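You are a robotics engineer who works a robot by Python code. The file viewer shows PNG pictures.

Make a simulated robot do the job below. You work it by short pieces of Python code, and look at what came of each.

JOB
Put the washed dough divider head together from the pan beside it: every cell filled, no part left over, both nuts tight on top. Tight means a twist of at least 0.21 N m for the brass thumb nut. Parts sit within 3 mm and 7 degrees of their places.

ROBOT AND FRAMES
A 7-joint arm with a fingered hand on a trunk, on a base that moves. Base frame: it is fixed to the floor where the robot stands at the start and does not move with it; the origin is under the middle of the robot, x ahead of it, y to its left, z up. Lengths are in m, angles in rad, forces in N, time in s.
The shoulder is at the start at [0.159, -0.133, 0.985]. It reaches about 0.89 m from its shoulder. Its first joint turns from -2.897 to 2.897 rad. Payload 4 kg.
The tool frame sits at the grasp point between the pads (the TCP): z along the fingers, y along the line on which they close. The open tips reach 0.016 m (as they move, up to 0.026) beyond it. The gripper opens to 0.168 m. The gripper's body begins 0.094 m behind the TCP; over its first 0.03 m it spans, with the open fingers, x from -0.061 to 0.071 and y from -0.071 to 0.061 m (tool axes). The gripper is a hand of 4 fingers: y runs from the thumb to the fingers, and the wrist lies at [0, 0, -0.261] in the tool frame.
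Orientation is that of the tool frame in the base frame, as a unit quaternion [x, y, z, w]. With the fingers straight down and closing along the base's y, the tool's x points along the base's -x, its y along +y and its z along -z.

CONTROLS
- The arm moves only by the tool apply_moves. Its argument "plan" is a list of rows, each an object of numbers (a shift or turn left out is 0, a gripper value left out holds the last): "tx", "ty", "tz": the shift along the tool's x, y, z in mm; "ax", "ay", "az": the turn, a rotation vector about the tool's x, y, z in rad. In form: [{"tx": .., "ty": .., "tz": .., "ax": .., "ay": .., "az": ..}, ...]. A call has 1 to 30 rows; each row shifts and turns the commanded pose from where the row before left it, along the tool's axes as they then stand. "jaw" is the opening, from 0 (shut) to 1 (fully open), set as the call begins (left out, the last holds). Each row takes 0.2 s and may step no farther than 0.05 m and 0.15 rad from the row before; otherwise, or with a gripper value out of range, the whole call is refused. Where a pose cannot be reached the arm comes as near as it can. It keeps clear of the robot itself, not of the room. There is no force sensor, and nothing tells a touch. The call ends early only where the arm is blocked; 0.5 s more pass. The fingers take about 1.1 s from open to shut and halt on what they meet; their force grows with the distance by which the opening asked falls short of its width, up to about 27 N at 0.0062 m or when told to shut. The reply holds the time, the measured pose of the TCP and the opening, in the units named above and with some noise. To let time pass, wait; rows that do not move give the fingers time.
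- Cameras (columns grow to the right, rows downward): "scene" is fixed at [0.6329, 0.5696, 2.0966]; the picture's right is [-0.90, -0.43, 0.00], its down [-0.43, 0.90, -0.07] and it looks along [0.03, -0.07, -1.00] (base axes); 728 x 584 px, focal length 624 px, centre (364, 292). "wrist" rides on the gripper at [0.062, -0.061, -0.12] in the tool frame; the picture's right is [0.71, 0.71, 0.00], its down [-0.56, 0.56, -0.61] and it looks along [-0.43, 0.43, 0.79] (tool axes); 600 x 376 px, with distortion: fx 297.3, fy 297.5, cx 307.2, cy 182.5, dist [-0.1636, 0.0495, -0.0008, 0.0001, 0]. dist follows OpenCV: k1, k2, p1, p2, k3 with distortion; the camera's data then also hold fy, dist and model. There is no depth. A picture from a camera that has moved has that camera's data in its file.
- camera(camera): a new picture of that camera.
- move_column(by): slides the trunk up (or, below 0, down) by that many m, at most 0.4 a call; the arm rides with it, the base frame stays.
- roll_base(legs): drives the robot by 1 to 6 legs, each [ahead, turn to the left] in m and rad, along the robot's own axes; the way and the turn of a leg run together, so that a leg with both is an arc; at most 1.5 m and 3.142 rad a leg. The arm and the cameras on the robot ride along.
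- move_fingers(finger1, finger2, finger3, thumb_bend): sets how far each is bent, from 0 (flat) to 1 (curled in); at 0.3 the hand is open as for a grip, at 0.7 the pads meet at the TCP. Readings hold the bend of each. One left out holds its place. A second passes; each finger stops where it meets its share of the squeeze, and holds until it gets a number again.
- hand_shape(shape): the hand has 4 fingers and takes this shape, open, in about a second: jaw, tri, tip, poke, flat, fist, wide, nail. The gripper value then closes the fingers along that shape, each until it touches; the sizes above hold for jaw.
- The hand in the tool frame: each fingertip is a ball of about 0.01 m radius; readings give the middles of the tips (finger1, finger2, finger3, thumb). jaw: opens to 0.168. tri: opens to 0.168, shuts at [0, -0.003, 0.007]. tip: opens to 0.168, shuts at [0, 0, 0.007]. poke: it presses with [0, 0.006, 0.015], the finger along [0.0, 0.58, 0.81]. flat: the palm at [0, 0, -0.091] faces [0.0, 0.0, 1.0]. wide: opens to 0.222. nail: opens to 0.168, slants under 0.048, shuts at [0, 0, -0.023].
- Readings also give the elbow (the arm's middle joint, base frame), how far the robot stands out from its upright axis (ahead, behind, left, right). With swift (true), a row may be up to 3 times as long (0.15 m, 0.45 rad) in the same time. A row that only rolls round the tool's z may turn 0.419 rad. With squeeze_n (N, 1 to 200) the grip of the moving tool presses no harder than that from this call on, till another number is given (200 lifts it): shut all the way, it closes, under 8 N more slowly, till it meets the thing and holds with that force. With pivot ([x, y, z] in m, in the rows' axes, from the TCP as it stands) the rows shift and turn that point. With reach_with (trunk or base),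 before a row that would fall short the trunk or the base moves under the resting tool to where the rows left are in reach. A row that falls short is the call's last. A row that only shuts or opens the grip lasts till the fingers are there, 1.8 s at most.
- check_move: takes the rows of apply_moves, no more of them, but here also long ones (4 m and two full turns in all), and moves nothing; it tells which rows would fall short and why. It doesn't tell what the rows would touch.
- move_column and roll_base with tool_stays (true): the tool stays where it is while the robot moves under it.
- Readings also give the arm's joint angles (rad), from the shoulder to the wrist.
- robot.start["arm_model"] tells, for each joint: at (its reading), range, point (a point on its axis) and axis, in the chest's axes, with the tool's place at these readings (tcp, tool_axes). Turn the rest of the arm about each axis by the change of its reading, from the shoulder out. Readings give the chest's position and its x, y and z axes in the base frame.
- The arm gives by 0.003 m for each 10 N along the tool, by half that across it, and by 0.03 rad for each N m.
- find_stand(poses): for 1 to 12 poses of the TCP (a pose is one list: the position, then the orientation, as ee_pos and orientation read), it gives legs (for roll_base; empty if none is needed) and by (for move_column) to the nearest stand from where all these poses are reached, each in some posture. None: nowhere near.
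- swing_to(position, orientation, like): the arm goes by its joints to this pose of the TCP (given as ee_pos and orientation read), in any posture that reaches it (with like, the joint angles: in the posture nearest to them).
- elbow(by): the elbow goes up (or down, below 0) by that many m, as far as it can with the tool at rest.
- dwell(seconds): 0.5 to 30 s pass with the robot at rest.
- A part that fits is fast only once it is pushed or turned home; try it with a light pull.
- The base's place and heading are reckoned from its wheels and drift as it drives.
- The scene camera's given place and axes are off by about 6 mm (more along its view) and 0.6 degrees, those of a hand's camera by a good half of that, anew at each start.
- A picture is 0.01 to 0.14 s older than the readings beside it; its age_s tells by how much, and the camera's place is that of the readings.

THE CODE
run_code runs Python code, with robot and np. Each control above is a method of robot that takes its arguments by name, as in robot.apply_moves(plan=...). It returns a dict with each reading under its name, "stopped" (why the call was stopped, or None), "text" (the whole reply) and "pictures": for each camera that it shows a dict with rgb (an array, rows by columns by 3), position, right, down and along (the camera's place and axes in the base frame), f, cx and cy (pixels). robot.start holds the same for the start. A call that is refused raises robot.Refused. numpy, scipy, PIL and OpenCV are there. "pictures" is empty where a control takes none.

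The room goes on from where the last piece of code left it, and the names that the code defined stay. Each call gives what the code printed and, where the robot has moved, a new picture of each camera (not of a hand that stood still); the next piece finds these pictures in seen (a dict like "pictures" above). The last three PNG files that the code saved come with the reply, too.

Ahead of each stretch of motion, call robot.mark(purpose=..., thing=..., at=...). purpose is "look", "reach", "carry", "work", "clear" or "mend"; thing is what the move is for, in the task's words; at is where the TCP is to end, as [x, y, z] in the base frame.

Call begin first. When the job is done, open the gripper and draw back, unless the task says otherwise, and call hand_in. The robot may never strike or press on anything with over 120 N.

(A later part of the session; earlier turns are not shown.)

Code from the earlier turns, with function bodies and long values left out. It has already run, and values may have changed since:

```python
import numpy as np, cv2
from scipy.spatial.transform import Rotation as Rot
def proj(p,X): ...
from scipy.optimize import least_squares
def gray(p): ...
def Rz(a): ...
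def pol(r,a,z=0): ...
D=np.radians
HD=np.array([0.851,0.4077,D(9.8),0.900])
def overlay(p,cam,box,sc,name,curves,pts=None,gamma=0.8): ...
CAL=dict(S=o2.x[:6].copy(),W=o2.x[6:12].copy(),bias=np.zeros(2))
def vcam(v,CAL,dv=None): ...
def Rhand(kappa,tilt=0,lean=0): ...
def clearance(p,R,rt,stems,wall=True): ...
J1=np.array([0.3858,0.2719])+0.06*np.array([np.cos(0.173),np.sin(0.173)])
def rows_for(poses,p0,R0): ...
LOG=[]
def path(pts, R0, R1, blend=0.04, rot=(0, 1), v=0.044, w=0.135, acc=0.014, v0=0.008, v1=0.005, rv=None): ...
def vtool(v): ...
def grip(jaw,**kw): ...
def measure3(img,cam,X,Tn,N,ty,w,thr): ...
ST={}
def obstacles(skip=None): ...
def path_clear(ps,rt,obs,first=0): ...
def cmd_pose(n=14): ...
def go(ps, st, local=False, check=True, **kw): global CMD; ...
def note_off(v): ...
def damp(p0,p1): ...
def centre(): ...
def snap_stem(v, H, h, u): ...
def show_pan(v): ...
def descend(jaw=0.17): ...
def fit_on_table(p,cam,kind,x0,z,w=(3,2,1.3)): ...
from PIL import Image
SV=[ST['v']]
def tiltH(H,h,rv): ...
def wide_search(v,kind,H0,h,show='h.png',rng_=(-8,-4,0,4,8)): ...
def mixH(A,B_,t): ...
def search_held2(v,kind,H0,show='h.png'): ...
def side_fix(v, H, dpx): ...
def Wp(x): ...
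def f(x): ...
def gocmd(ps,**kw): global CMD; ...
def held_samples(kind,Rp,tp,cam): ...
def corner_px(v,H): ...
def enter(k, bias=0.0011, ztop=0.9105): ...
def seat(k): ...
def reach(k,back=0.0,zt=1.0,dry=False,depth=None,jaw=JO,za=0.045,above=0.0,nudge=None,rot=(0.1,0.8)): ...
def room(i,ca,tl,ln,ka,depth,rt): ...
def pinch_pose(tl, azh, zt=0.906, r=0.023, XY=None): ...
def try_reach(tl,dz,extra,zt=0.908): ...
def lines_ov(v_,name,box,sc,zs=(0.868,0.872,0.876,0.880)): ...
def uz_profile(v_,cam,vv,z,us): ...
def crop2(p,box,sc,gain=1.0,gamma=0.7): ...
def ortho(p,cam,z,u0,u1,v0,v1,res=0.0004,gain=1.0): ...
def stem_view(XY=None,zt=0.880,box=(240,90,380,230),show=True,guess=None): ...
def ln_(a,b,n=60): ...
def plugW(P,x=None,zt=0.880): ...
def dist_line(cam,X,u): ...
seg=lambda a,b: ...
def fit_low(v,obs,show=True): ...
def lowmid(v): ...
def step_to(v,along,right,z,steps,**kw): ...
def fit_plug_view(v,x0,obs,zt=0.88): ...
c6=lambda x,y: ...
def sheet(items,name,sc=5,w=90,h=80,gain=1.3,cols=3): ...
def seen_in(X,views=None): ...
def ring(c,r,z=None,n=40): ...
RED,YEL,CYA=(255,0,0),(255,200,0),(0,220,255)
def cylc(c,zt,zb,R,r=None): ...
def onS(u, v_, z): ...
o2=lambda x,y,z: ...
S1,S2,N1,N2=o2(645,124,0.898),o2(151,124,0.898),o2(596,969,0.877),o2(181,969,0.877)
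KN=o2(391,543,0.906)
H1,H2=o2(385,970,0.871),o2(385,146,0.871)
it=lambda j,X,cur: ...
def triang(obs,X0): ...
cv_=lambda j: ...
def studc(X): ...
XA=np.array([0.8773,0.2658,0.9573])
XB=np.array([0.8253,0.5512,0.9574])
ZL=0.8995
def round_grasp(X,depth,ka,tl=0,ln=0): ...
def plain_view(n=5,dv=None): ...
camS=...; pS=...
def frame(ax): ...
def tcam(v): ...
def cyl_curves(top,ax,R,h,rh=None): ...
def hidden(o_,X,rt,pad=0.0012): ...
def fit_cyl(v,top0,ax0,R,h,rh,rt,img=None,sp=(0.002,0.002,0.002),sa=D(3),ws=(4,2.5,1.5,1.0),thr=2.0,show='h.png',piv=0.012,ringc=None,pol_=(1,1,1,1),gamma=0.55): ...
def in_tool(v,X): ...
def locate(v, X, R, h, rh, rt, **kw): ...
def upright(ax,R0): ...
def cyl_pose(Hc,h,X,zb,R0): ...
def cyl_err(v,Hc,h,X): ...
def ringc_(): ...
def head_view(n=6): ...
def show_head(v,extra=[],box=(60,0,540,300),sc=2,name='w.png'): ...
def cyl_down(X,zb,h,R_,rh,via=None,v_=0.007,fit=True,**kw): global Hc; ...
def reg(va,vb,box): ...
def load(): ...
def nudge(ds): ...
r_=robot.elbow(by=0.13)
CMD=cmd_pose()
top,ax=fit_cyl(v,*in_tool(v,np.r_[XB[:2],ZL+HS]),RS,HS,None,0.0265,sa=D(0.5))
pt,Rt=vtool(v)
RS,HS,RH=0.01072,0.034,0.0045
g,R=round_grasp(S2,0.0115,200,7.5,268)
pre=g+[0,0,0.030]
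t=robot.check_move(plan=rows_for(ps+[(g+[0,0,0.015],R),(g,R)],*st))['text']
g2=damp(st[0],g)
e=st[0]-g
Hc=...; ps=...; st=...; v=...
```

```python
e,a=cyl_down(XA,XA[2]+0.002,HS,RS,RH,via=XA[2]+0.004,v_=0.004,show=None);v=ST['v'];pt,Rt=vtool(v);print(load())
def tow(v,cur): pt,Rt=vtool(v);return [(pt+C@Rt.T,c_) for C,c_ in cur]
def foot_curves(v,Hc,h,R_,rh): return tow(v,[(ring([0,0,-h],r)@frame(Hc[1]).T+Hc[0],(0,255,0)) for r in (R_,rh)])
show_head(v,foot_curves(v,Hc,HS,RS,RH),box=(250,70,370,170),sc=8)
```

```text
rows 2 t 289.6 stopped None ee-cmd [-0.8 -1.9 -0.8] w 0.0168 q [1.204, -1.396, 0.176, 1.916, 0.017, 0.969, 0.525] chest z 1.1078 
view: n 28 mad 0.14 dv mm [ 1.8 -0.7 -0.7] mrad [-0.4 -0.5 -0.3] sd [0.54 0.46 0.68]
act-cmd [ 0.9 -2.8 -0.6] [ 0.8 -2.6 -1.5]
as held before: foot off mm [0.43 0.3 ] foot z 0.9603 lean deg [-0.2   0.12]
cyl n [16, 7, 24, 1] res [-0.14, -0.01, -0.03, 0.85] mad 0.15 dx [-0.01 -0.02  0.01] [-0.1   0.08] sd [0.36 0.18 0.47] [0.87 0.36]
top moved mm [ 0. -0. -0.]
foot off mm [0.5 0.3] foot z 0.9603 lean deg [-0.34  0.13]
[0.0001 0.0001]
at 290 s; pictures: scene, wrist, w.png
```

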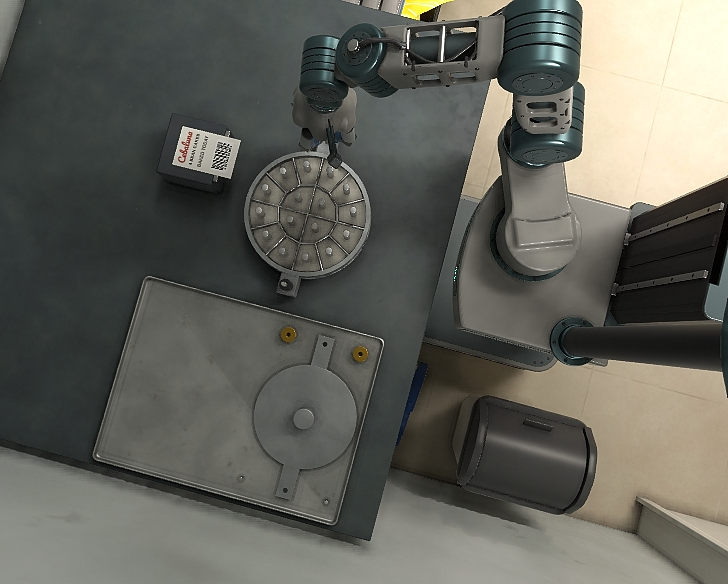

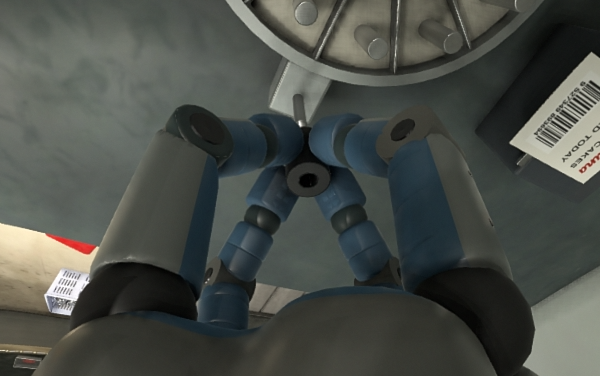

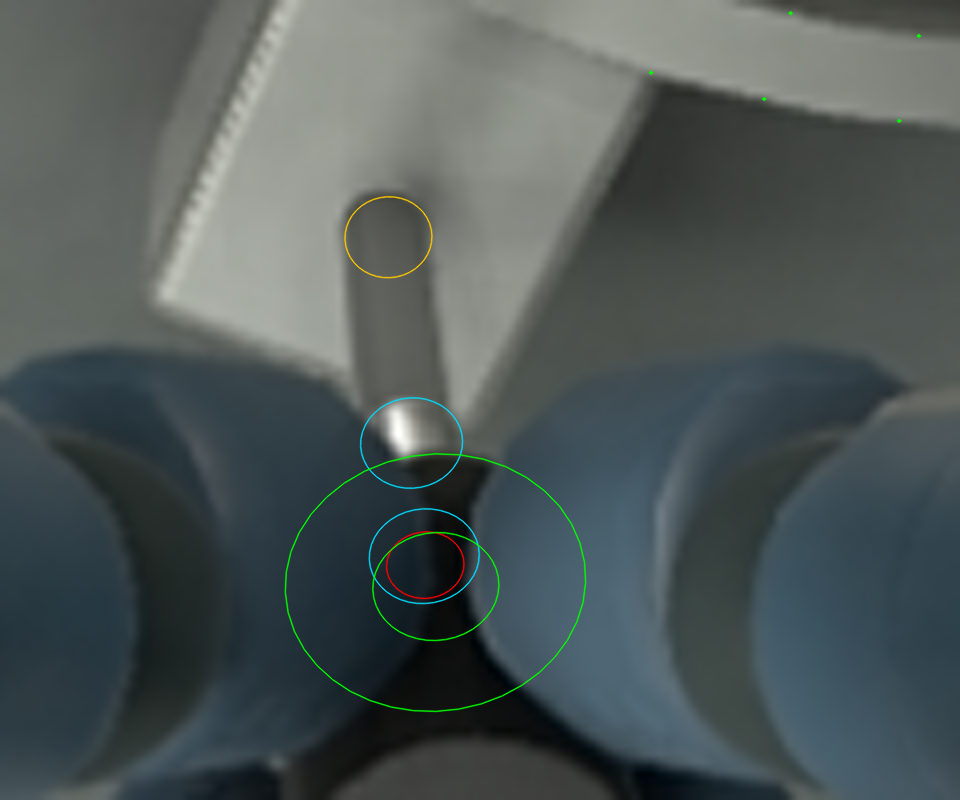

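```python
nudge([(-0.7,-0.45,-0.7),(-0.7,-0.45,-3),(-0.7,-0.45,-5.5),(-0.7,-0.45,-7)]);print(load())
v=head_view();ST['v']=v;cyl_err(v,Hc,HS,XA)
```

```text
rows 4 t 290.8 stopped None ee-cmd [-0.7  0.4  0.2] w 0.0168 q [1.206, -1.398, 0.185, 1.929, 0.016, 0.946, 0.527] chest z 1.1078 
[0. 0.]
view: n 28 mad 0.11 dv mm [ 2.7 -0.4  0.3] mrad [ 0.  -1.1 -0.4] sd [0.53 0.45 0.65]
foot off mm [0.5  0.72] foot z 0.9535 lean deg [-0.31  0.11]
at 291 s; pictures: scene, wrist
```

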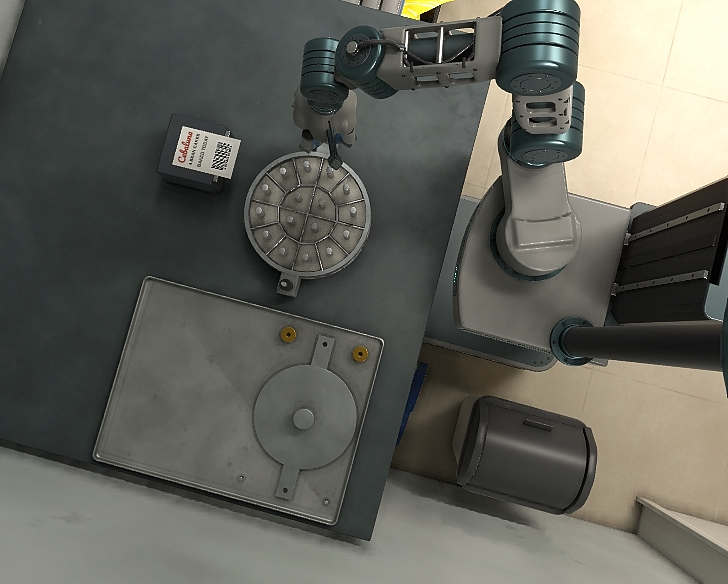

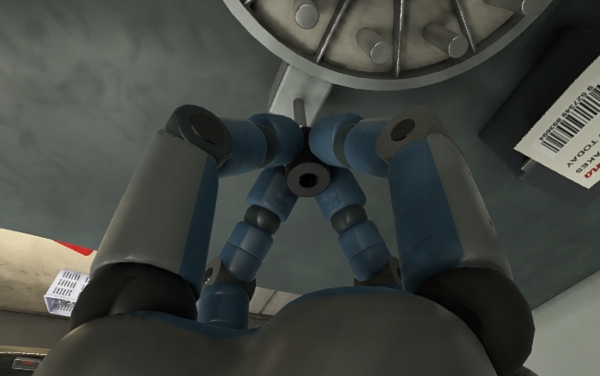

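```python
e,a=cyl_down(XA,ZL+0.0002,HS,RS,None,v_=0.013,show=None,sp=(0.0005,0.0005,0.001),sa=D(0.7));print(load());SV.append(ST['v'])
if e[2]+XA[2]<ZL+0.003:
    robot.mark(purpose='clear',thing='spacer',at=(CMD[0]+[0,0,0.07]).round(4).tolist())
    grip(0.203);v=head_view();ST['v']=v;note_off(v);SV.append(v)
    top,ax=fit_cyl(v,*in_tool(v,np.r_[XA[:2],ZL+HS]),RS,HS,None,0.0265,sa=D(0.5));pt,Rt=vtool(v);print('spacer top',(pt+Rt@top).round(4))
```

```text
rows 7 t 292.8 stopped None ee-cmd [-0.5 -0.3  0.1] w 0.0173 q [1.204, -1.391, 0.288, 2.0, 0.01, 0.78, 0.527] chest z 1.1078 
view: n 17 mad 0.12 dv mm [ 1.7 -1.7  0. ] mrad [-0.6 -0.4 -0.3] sd [0.56 0.41 0.64]
act-cmd [ 1.2 -2.1  0.1] [-1.6  0.8  1.7]
as held before: foot off mm [-0.26  0.33] foot z 0.9001 lean deg [0.16 0.16]
cyl n [18, 6, 0, 1] res [0.02, -0.01, None, 0.33] mad 0.08 dx [-0.12 -0.2  -0.38] [0.21 0.09] sd [0.31 0.13 0.4 ] [0.58 0.47]
top moved mm [0.1 0.2 0.4]
foot off mm [-0.07  0.27] foot z 0.8997 lean deg [0.28 0.36]
[-0.0001  0.0002]
t 293.8 w 0.0353 tips [[0.0275, 0.0, 0.0059], [-0.0006, 0.0256, 0.0068], [-0.0267, -0.0004, 0.0064], [0.0005, -0.0269, 0.0064]] bend [0.62, 0.62, 0.62, 0.61] None
view: n 17 mad 0.15 dv mm [ 1.7 -1.2  0. ] mrad [-0.5 -0.4 -0.3] sd [0.55 0.4  0.63]
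act-cmd [ 1.7 -3.9 -0.9] [-2.9  2.4 -0.7]
cyl n [23, 16, 0, 17] res [-0.01, 0.04, None, -0.07] mad 0.08 dx [0.62 0.5  0.32] [0.17 0.26] sd [0.3  0.05 0.38] [0.23 0.38]
spacer top [0.8765 0.2661 0.9338]
at 294 s; pictures: scene, wrist, h.png
```

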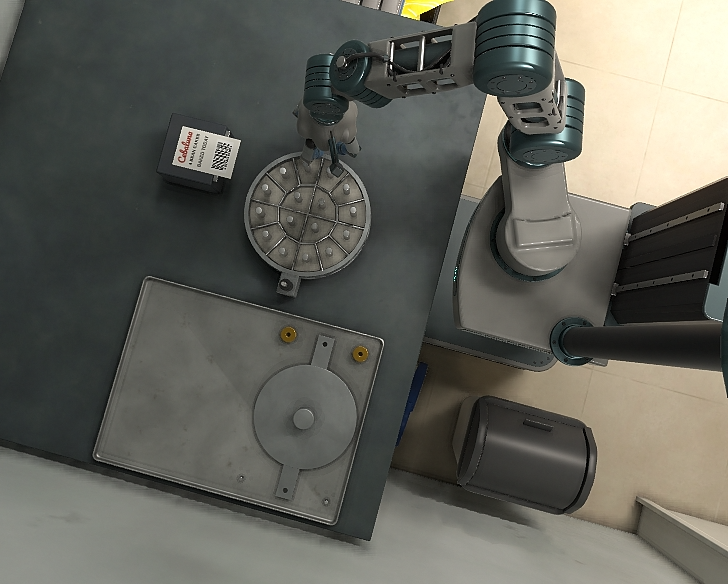

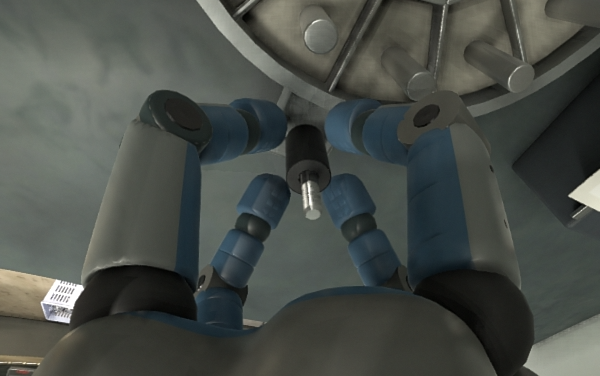

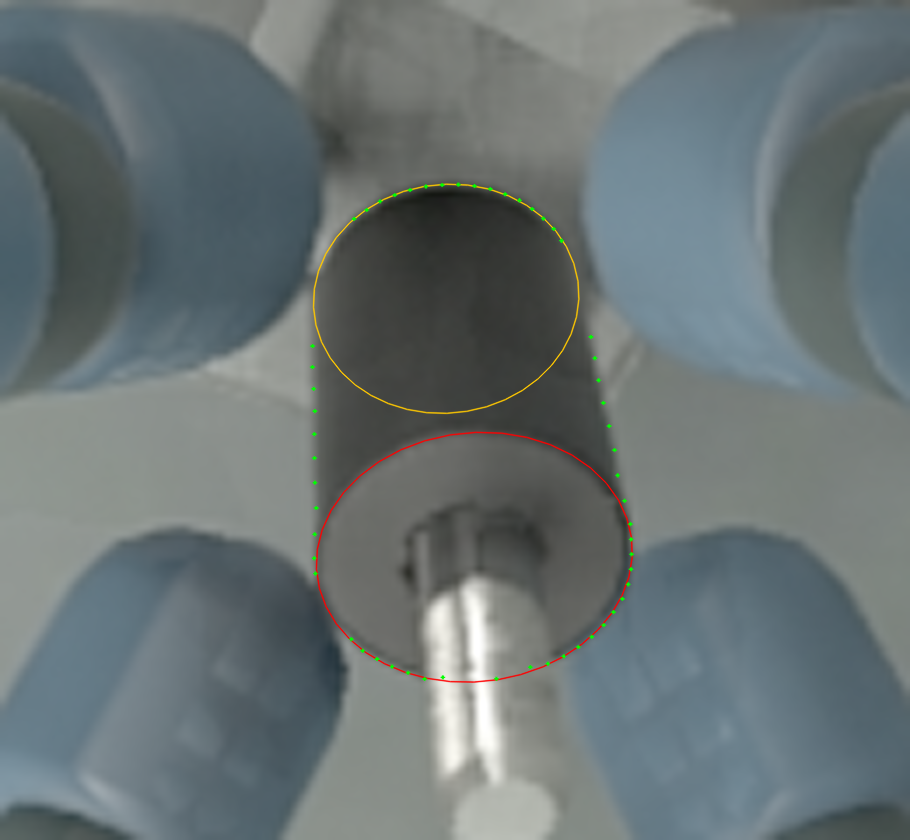

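```python
LD=dict(R=0.0998,t=0.006,hs=0.1447,rh=0.0047,tw=0.016,tl=0.160,kr=0.0198,kh=0.035)
LP=np.r_[(H1[:2]+H2[:2])/2,np.arctan2(*(H2-H1)[1::-1])-np.pi/2,0.870];print(LP,np.degrees(LP[2]),np.degrees(HD[2]))
def lid_curves(R_,t_):
    L=LD;y0=np.sqrt(L['R']**2-L['tw']**2);cur=[]
    for z,col in ((0,RED),(-L['t'],YEL)):
        cur.append((ring([0,0,z],L['R'],n=96),col))
        for s_ in (1,-1):
            V=np.array([[-L['tw'],s_*y0,z],[-L['tw'],s_*L['tl'],z],[L['tw'],s_*L['tl'],z],[L['tw'],s_*y0,z]])
            cur.append((np.vstack([seg(V[i],V[i+1])[::6] for i in range(3)]+[V[3:]]),col));cur.append((ring([0,s_*L['hs'],z],L['rh']),col))
    cur+=[(ring([0,0,L['kh']],L['kr']),CYA),(ring([0,0,0],L['kr']),CYA)]
    return [(C@R_.T+t_,c_) for C,c_ in cur]
lidW=lambda:(Rz(LP[2]),np.r_[LP[:2],LP[3]])
def vis_only(cam,cur):
    o=[]
    for C,c_ in cur:
        d_=C-cam['position'];k=(d_@cam['along'])/np.linalg.norm(d_,axis=1)>0.56;idx=np.where(k)[0]
        for part in np.split(idx,np.where(np.diff(idx)>1)[0]+1):
            if len(part)>1: o.append((C[part],c_))
    return o
print(len(SV),seen_in(H1),seen_in(H2),seen_in(KN))
it2=lambda j,X:(SV[j]['p'],cv_(j),X,vis_only(cv_(j),lid_curves(*lidW())))
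sheet([it2(j,H1) for j in (4,13,15,16)]+[(pS,camS,H1,lid_curves(*lidW())),(pS,camS,H2,lid_curves(*lidW()))],'a.png',sc=8,w=58,h=52)
j2=[j for j,v_ in enumerate(SV) if np.linalg.norm(vtool(v_)[0][:2]-S2[:2])<0.01][0]
overlay(SV[j2]['p'],cv_(j2),(0,50,330,300),4,'b.png',vis_only(cv_(j2),lid_curves(*lidW())),gamma=0.55)
sheet([it2(j,KN-[0,0,0.015]) for j in (12,13)]+[(pS,camS,KN,lid_curves(*lidW()))],'c.png',sc=6,w=76,h=70)
```

```text
[0.6886 0.7642 0.1787 0.87  ] 10.240197645810651 10.148741851497864
35 [(4, [579.0, 175.0], 0.35), (12, [522.0, 218.0], 0.38), (13, [530.0, 237.0], 0.37), (15, [557.0, 170.0], 0.35), (16, [583.0, 197.0], 0.32)] [(12, [578.0, 306.0], 0.64), (13, [578.0, 316.0], 0.64)] [(12, [572.0, 293.0], 0.5), (13, [576.0, 310.0], 0.49), (31, [78.0, 236.0], 0.24)]
at 294 s; pictures: a.png, b.png, c.png
```

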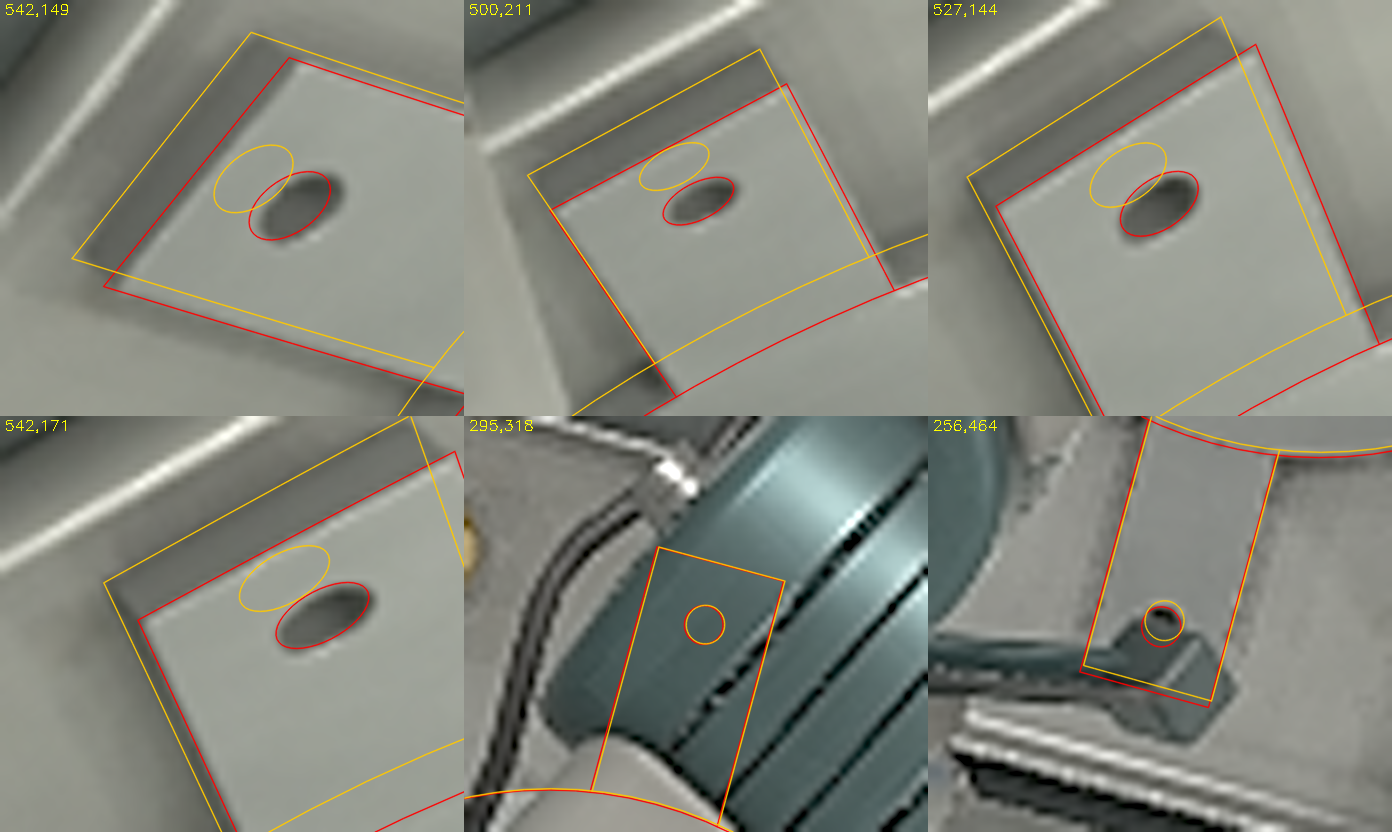

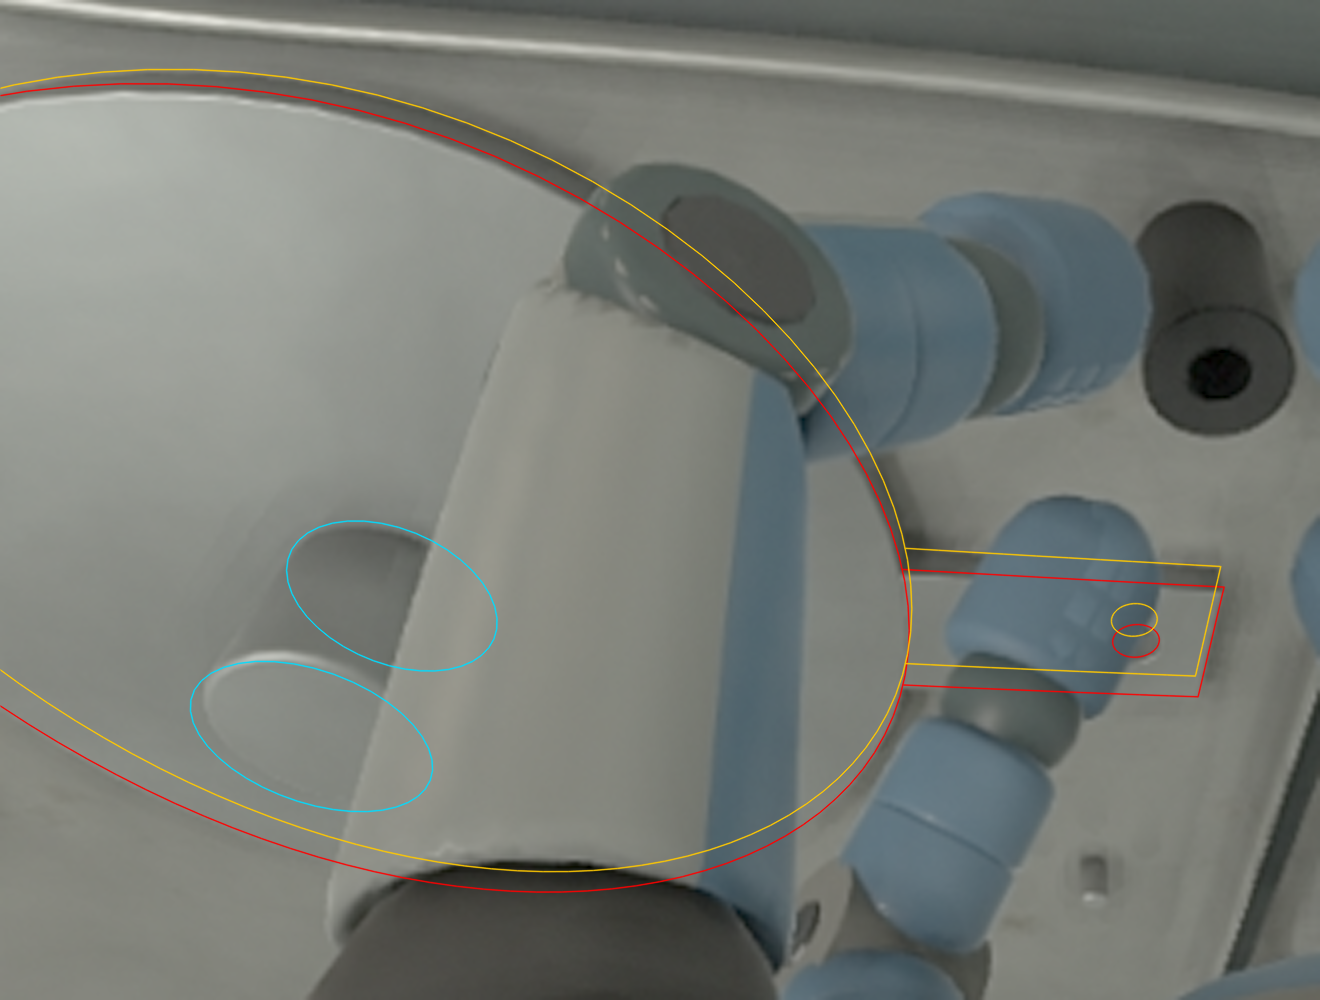

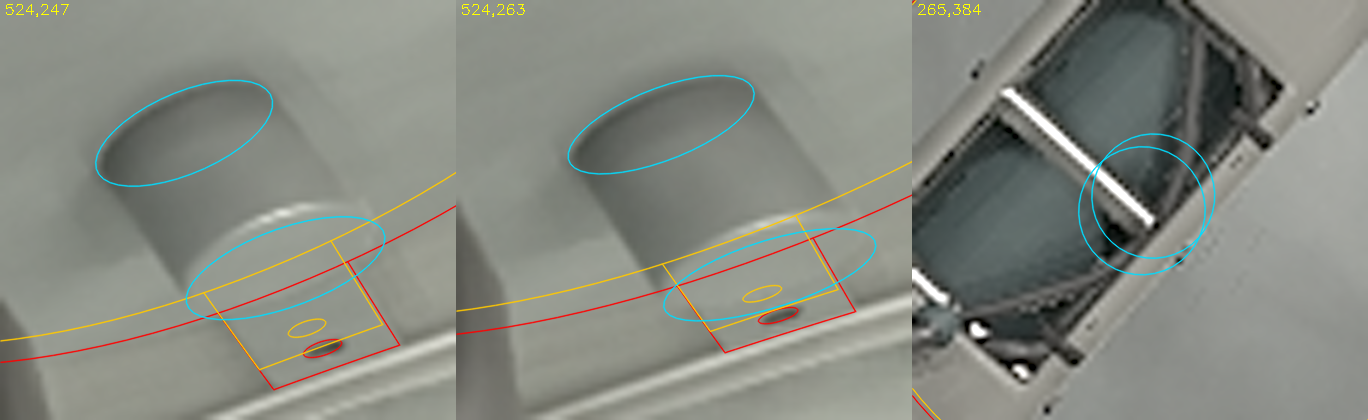

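```python
LD.update(kh=0.032,rh=0.0049,t=0.0062);LP[3]=0.8703;KL=np.degrees(LP[2])+180
g,R=round_grasp(np.r_[LP[:2],LP[3]+LD['kh']],0.0165,KL);st=vtool(ST['v'])
ps=path([st[0],np.r_[st[0][:2],1.015],np.r_[g[:2],0.995],g],st[1],R,blend=[0.03,0.055],rot=(0.15,0.8),v0=0.005,v1=0.003,acc=0.012,v=0.047)
print(len(ps),path_clear(ps,0.037,obstacles(),0))
robot.mark(purpose='reach',thing='lid',at=g.round(4).tolist())
go(ps,st,jaw=0.33);v=plain_view(8);ST['v']=v;SV.append(v);print(load())
overlay(v['p'],vcam(v,CAL),(0,0,600,376),2,'w.png',vis_only(vcam(v,CAL),lid_curves(*lidW())),gamma=0.6)
itv=lambda v,X,cur:(v['p'],vcam(v,CAL),X,vis_only(vcam(v,CAL),cur))
sheet([itv(v,X,lid_curves(*lidW())) for X in (H1,KN-[0,0,0.01],H2)],'a.png',sc=5,w=96,h=110,gain=1.5)
```

```text
19 [0.0112 0.1471 0.875 ]
rows 19 t 298.1 stopped None ee-cmd [-0.1 -2.1  1.1] w 0.0564 q [0.166, -1.405, 0.829, 1.237, -0.005, 1.073, 0.452] chest z 1.1085 
[0. 0.]
at 298 s; pictures: scene, wrist, w.png, a.png
```

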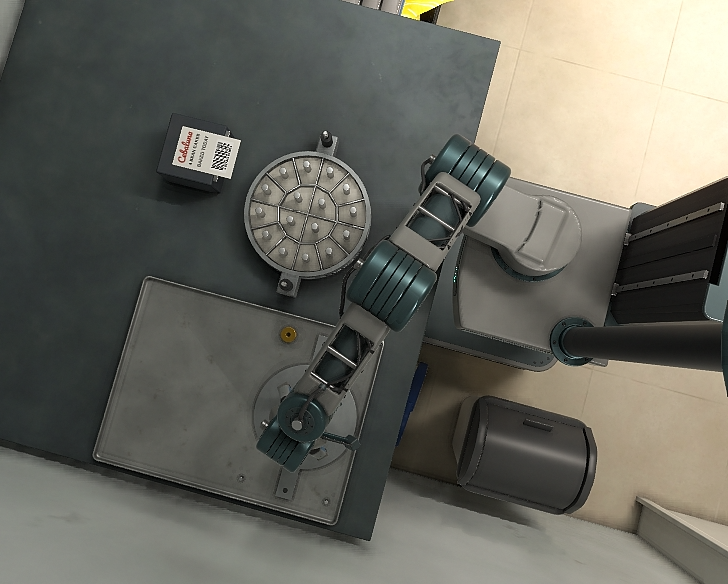

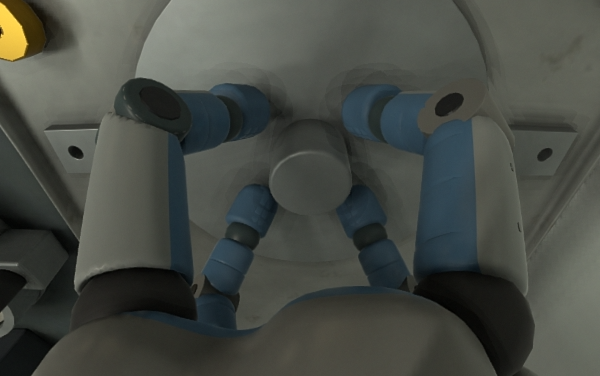

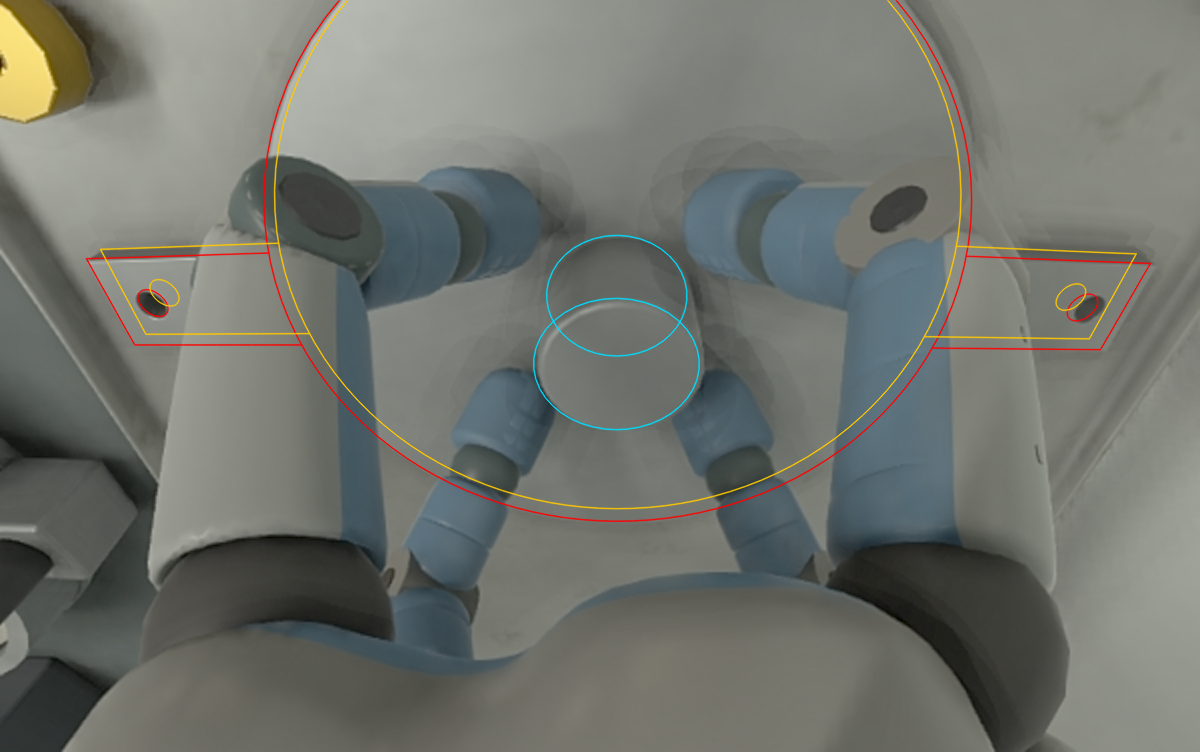

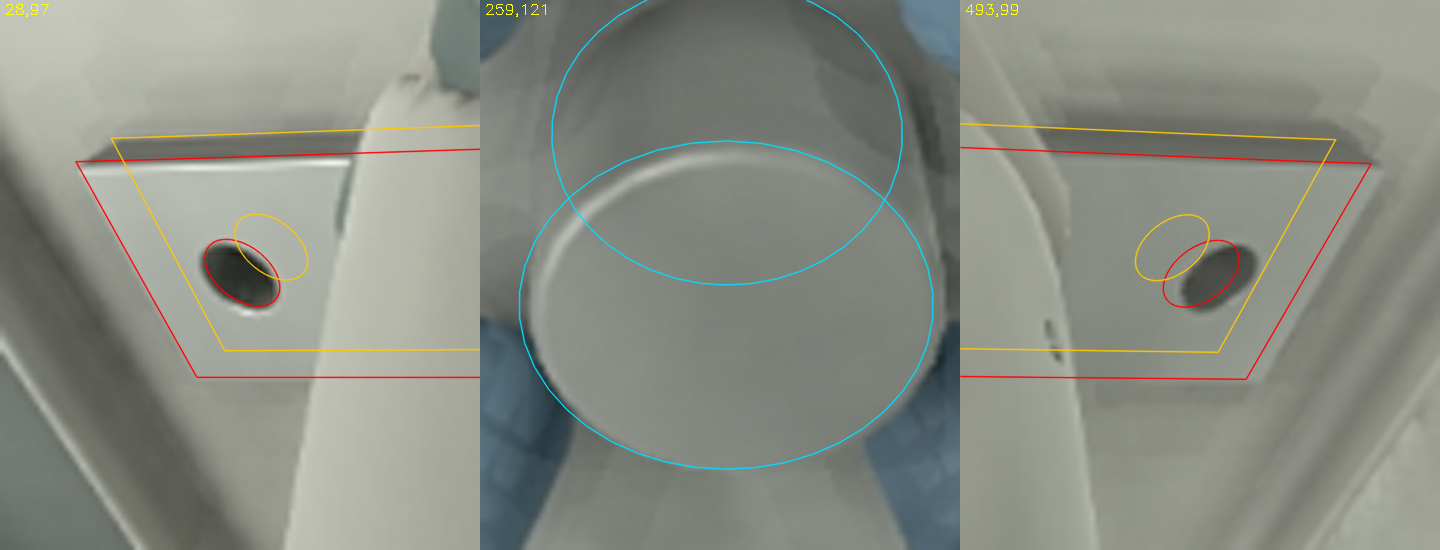

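```python
def lid_samples():
    L=LD;S=[]
    def arc(c,r,z,aa,g,ty): S.append((pol(r,aa,z)+c,pol(1+0*aa,aa+D(90)),pol(1+0*aa,aa),np.full(len(aa),g),np.full(len(aa),ty)))
    for g_,s_ in ((0,-1),(1,1)): arc(np.array([0,s_*L['hs'],0]),L['rh'],0,D(np.arange(0,360,15.)),g_,1)
    arc(np.zeros(3),L['R'],0,D(np.r_[np.arange(102,170,2.),np.arange(192,258,2.)]),2,2)
    arc(np.zeros(3),L['R'],0,D(np.arange(-40,40,2.)),3,2)
    arc(np.zeros(3),L['kr'],L['kh']-0.0005,D(np.arange(-110,111,6.)),4,2)
    return [np.concatenate(z) for z in zip(*S)]
def fit_lid(v,H0,rt,ws=(4,2.5,1.5,1.0),sp=0.002,sa=D(1.0),show='a.png',groups=(0,1,2,3,4),pol2=None):
    cam=tcam(v);img=gray(v['p']);o_=cam['position'];x=np.zeros(6);P0,T0,N0,g0,ty0=lid_samples()
    Hx=lambda x:(H0[0]@Rot.from_rotvec(x[3:]).as_matrix(),H0[1]+H0[0]@x[:3]);pm=np.zeros(img.shape,bool);pm[283:]=True
    for w in ws:
        R_,t_=Hx(x);X=P0@R_.T+t_;u=proj(cam,X);vis=~hidden(o_,X,rt,0.0045)&np.isin(g0,groups)&(u[:,1]<283)&(u[:,1]>3)|np.isin(g0,(0,1))
        vis|=(g0==4)&(4 in groups)
        P,Tn,N,g,ty=[z[vis] for z in (P0,T0,N0,g0,ty0)];X=X[vis]
        m,n,ok=measure3(img,cam,X,Tn@R_.T,N@R_.T,ty,w,2.0);P,m,n,g=P[ok],m[ok],n[ok],g[ok];sg=np.array([0.3,0.3,0.6,0.7,0.5])[g]*max(1,w/1.3)
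        def f(x,raw=False):
            R_,t_=Hx(x);e=((proj(cam,P@R_.T+t_)-m)*n).sum(1)
            if raw: return e
            e=e/sg;return np.r_[np.sign(e)*np.sqrt(np.log1p(e*e))*0.7,x[:3]/sp,x[3:]/sa]
        o2_=least_squares(f,x,x_scale=[1e-3]*3+[.01]*3);x=o2_.x
    e=f(x,True);sd=np.sqrt(np.diag(np.linalg.inv(o2_.jac.T@o2_.jac)))
    print('lid n',[int((g==k).sum()) for k in range(5)],'res',[round(float(np.median(e[g==k])),2) if (g==k).any() else None for k in range(5)],'dx',(x[:3]*1e3).round(2),np.degrees(x[3:]).round(2),'sd',(sd[:3]*1e3).round(2),np.degrees(sd[3:]).round(2))
    if show: overlay(v['p'],cam,(20,0,600,290),2.5 if 0 else 2,show,vis_only(cam,lid_curves(*Hx(x))),m,gamma=0.6)
    return Hx(x)
pt,Rt=vtool(v);HL0=(Rt.T@lidW()[0],Rt.T@(lidW()[1]-pt))
HL=fit_lid(v,HL0,0.037)
grip(0.0,squeeze_n=27);rc,rt=ringc_();vL=plain_view(8);HL1=fit_lid(vL,HL,rt,show='b.png');print(HL1[1],rc,rt)
```

```text
lid n [24, 24, 24, 5, 32] res [0.14, 0.23, 0.2, 1.72, 0.18] dx [-0.53  1.07  1.74] [-0.02 -0.87 -0.01] sd [0.07 0.07 0.08] [0.04 0.27 0.04]
t 299.8 w 0.0347 tips [[0.0261, 0.0001, 0.0058], [-0.0008, 0.0292, 0.0055], [-0.0258, 0.0007, 0.0062], [-0.0003, -0.0231, 0.0062]] bend [0.62, 0.61, 0.62, 0.62] None
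lid n [24, 24, 37, 0, 36] res [0.16, 0.14, 0.11, None, 0.1] dx [-0.35 -0.09  0.1 ] [-0.11 -0.52 -0.  ] sd [0.07 0.07 0.08] [0.04 0.25 0.03]
[0.0008 0.0017 0.0221] [0.0002 0.0031 0.0064] 0.02605564769136945
at 300 s; pictures: scene, wrist, a.png, b.png
```

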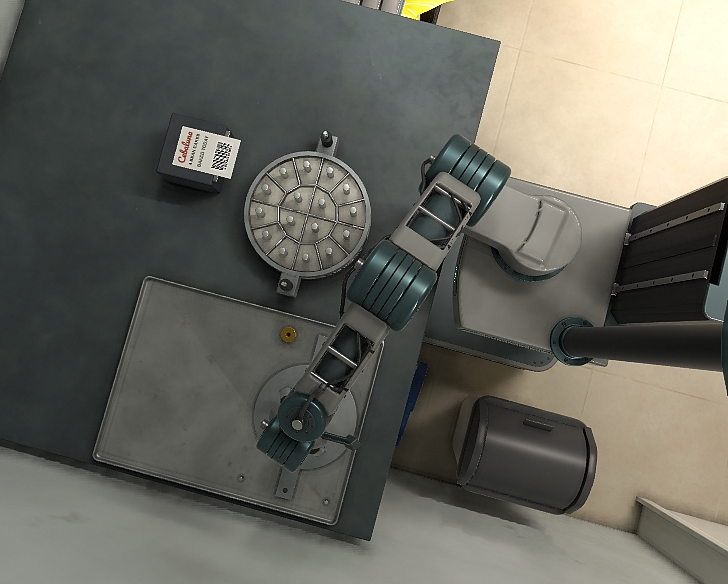

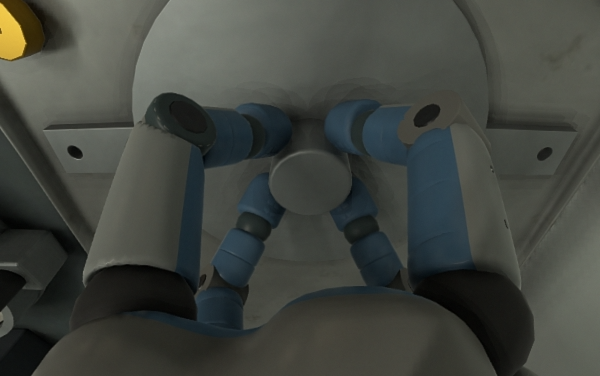

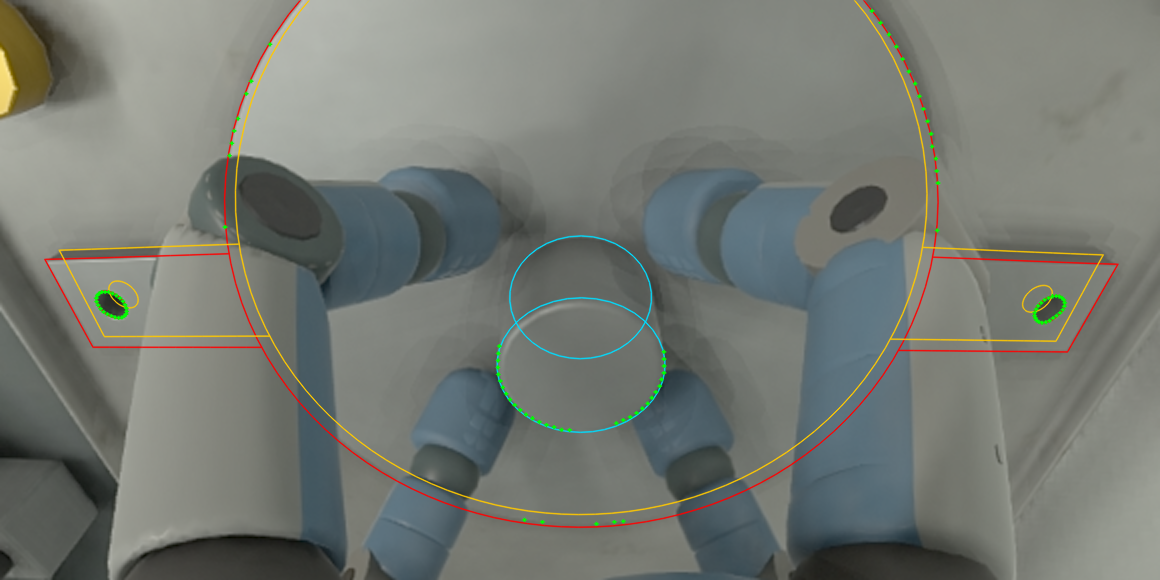

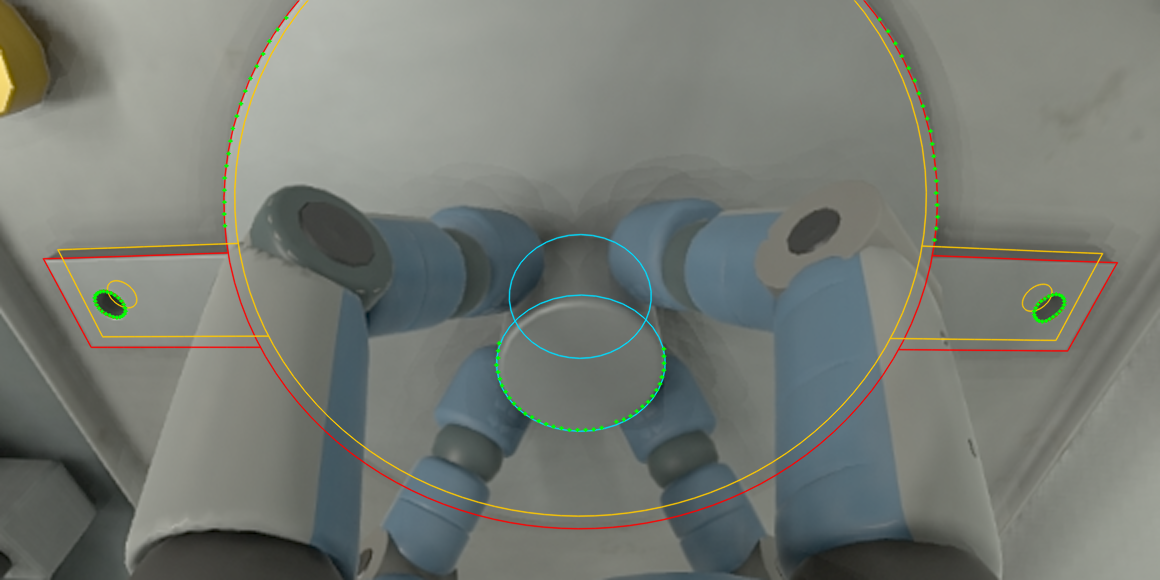

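```python
LD['hs']=0.145
for kh,kr,Rr in ((0.032,0.0198,0.0998),(0.031,0.0198,0.0998),(0.030,0.0200,0.0998),(0.031,0.0198,0.1000),(0.0305,0.0198,0.1002)):
    LD.update(kh=kh,kr=kr,R=Rr);print(kh,kr,Rr)
    for vv,r_ in ((v,0.037),(vL,rt)):
        Hh=fit_lid(vv,(HL0[0],HL[1]),r_,show=None,groups=(0,1,2,4),sa=D(3))
```

```text
0.032 0.0198 0.0998
lid n [24, 24, 29, 0, 32] res [0.1, 0.14, -0.07, None, 0.09] dx [ 0.16  0.05 -0.22] [-0.03 -0.86 -0.01] sd [0.07 0.07 0.08] [0.04 0.27 0.04]
lid n [24, 24, 38, 0, 35] res [0.12, 0.11, 0.05, None, 0.08] dx [-0.18 -0.08 -0.18] [-0.14 -0.85 -0.01] sd [0.06 0.07 0.08] [0.04 0.25 0.03]
0.031 0.0198 0.0998
lid n [24, 24, 30, 0, 31] res [0.05, 0.07, 0.15, None, -0.45] dx [ 0.28  0.09 -0.17] [-0.05 -0.48 -0.02] sd [0.07 0.08 0.08] [0.04 0.29 0.04]
lid n [24, 24, 37, 0, 35] res [0.05, 0.06, 0.21, None, -0.46] dx [-0.06 -0.04 -0.13] [-0.16 -0.43 -0.01] sd [0.07 0.07 0.08] [0.04 0.27 0.03]
0.03 0.02 0.0998
lid n [24, 24, 30, 0, 19] res [0.09, 0.11, 0.1, None, -0.21] dx [ 0.23  0.18 -0.2 ] [-0.09 -0.7  -0.04] sd [0.07 0.09 0.08] [0.05 0.28 0.04]
lid n [24, 24, 37, 0, 19] res [0.1, 0.07, 0.11, None, -0.6] dx [-0.11  0.01 -0.16] [-0.18 -0.57 -0.02] sd [0.07 0.08 0.08] [0.04 0.27 0.04]
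0.031 0.0198 0.1
lid n [24, 24, 29, 0, 28] res [0.08, 0.07, 0.16, None, -0.53] dx [ 0.29  0.11 -0.17] [-0.06 -1.05 -0.02] sd [0.07 0.08 0.08] [0.04 0.29 0.04]
lid n [24, 24, 38, 0, 32] res [0.07, 0.07, 0.21, None, -0.52] dx [-0.05 -0.02 -0.13] [-0.17 -1.03 -0.01] sd [0.07 0.08 0.08] [0.04 0.27 0.04]
0.0305 0.0198 0.1002
lid n [24, 24, 29, 0, 17] res [0.14, 0.15, 0.11, None, -0.41] dx [ 0.24  0.21 -0.18] [-0.1  -1.84 -0.04] sd [0.08 0.09 0.08] [0.05 0.28 0.04]
lid n [24, 24, 37, 0, 15] res [0.15, 0.11, 0.12, None, -0.59] dx [-0.11  0.04 -0.15] [-0.2  -1.77 -0.03] sd [0.08 0.09 0.08] [0.05 0.27 0.04]
at 300 s; pictures: none, as the robot has not moved
```

```python
LD.update(kh=0.032,kr=0.0198,R=0.0995);GR=(0,1,2,4)
HL=fit_lid(vL,(HL0[0],HL[1]),rt,show=None,groups=GR,sa=D(0.5))
def lid_target(HL,zu,dxy=(0,0),dyaw=0,tilt=0):
    # lid over the studs with its underside at zu; tilt>0 raises the side of stud B
    yaw=np.arctan2(*(XB-XA)[1::-1])-np.pi/2+dyaw;Rl=Rz(yaw)@Rot.from_rotvec([tilt,0,0]).as_matrix();R=Rl@HL[0].T
    return np.r_[(XA+XB)[:2]/2+dxy,zu+LD['t']]-R@HL[1],R
# place the view by the lid as it lies
pt,Rt=vtool(vL);vL['dv'][:3]+=lidW()[1]-(pt+Rt@HL[1]);print(vL['dv']);note_off(vL);st=vtool(vL)
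robot.mark(purpose='carry',thing='lid',at=lid_target(HL,ZL+HS)[0].round(4).tolist())
go(path([st[0],st[0]+[0,0,0.03]],st[1],st[1],v=0.012,acc=0.005,v0=0.002,v1=0.006),st,local=True)
v=plain_view(6,dv=vL['dv']);rc,rt=ringc_();Hn=fit_lid(v,HL,rt,groups=GR,sa=D(0.7));print(load(),LOG[-1]['fingertips']);HL=Hn;ST['v']=v
```

```text
lid n [24, 24, 37, 0, 35] res [0.1, 0.14, -0.07, None, 0.2] dx [-0.23 -0.05 -0.2 ] [-0.15 -0.07 -0.02] sd [0.07 0.07 0.07] [0.04 0.23 0.04]
[ 0.0003 -0.0009  0.0012  0.      0.      0.    ]
act-cmd [ 0.5 -3.7 -0.3] [2.4 4.  0.1]
rows 4 t 301.0 stopped None ee-cmd [-0.2 -0.9  0.5] w 0.0349 q [0.148, -1.384, 0.773, 1.225, -0.007, 1.143, 0.45] chest z 1.1085 
lid n [24, 24, 29, 0, 36] res [0.2, 0.12, -0.13, None, 0.21] dx [-0.16 -0.11 -0.09] [-0.3   0.34  0.01] sd [0.07 0.07 0.08] [0.04 0.26 0.04]
[0.0003 0.0006] [[0.0261, 0.0001, 0.0058], [-0.0007, 0.0284, 0.006], [-0.0252, 0.0011, 0.0055], [-0.0003, -0.0228, 0.0049]]
at 301 s; pictures: scene, wrist, a.png
```

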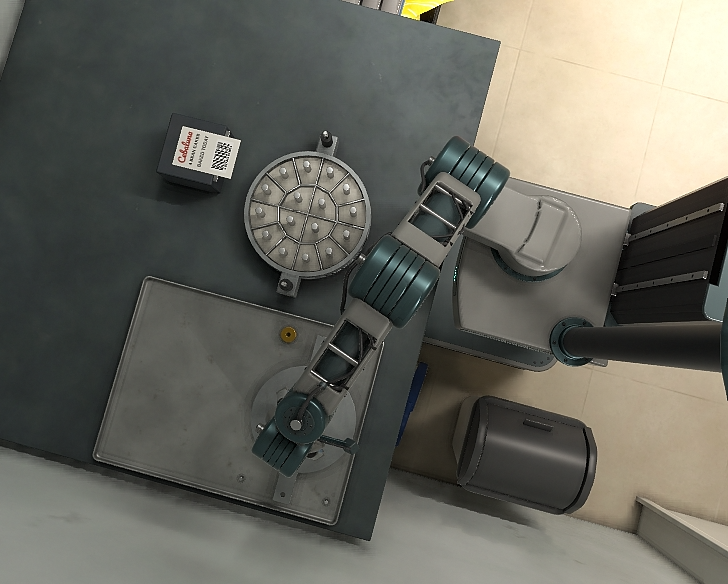

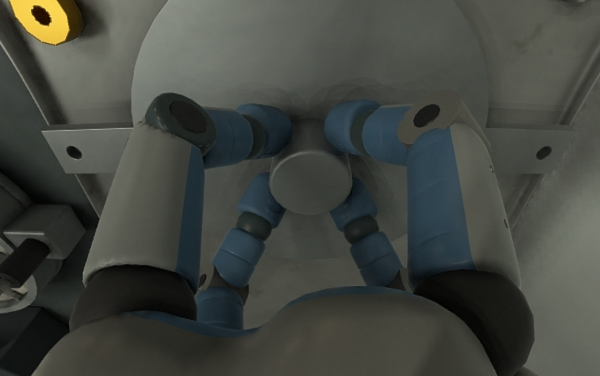

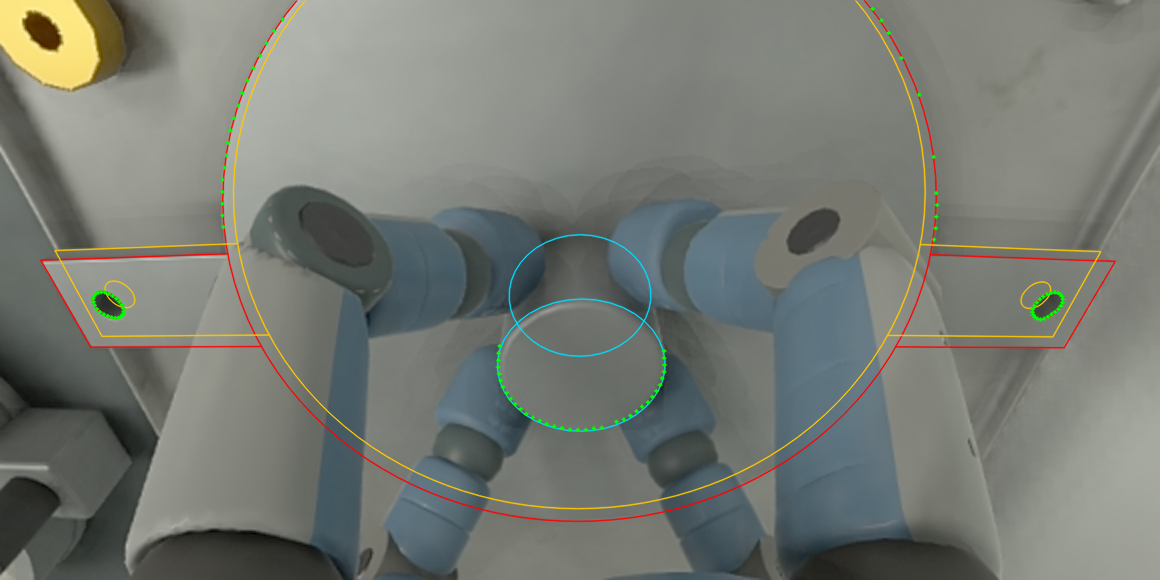

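```python
st=vtool(v);p1,R1=lid_target(HL,XA[2]+0.008);zt=p1[2]+0.022
ps=path([st[0],np.r_[st[0][:2],zt],np.r_[p1[:2],zt],p1],st[1],R1,blend=[0.035,0.018],rot=(0.2,0.8),v0=0.004,v1=0.002,acc=0.007,v=0.036)
print(len(ps),[(p+R@HL[1]).round(3).tolist() for p,R in ps])
go(ps,st);v=plain_view(8);ST['v']=v;SV.append(v);rc,rt=ringc_();HL=fit_lid(v,HL,rt,groups=GR,sa=D(0.7),show=None);print(load())
def spc(X): return cylc(X,ZL+HS,ZL,RS)
def lid_now(v): pt,Rt=vtool(v);return Rt@HL[0],pt+Rt@HL[1]
def show_lid(v,name='a.png',gain=1.5):
    cur=studc(XA)+studc(XB)+spc(XA)+spc(XB)+[(C,(0,255,0)) for C,c_ in lid_curves(*lid_now(v))[2:5:2]]
    sheet([itv(v,X-[0,0,0.025],cur) for X in (XA,XB)],name,sc=6,w=120,h=130,gain=gain,cols=2)
show_lid(v);Image.fromarray(crop2(v['p'],(0,0,600,376),2,gain=1.3)).save('w.png')
```

```text
18 [[0.689, 0.764, 0.911], [0.689, 0.764, 0.925], [0.689, 0.764, 0.946], [0.69, 0.762, 0.973], [0.7, 0.739, 0.993], [0.715, 0.707, 0.993], [0.73, 0.675, 0.993], [0.745, 0.642, 0.993], [0.759, 0.61, 0.993], [0.774, 0.578, 0.993], [0.789, 0.546, 0.993], [0.804, 0.513, 0.993], [0.818, 0.481, 0.993], [0.832, 0.451, 0.993], [0.842, 0.428, 0.993], [0.85, 0.412, 0.988], [0.851, 0.409, 0.977], [0.851, 0.408, 0.972]]
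rows 18 t 305.1 stopped None ee-cmd [-1.   0.2  0.7] w 0.0349 q [0.908, -1.422, 0.227, 1.82, -0.017, 1.091, -0.262] chest z 1.1085 
lid n [24, 21, 37, 0, 34] res [0.25, 0.17, -0.29, None, 0.17] dx [-0.05  0.08 -0.13] [-0.07  0.67  0.04] sd [0.07 0.07 0.08] [0.04 0.25 0.04]
[0.0004 0.0002]
at 305 s; pictures: scene, wrist, a.png, w.png
```

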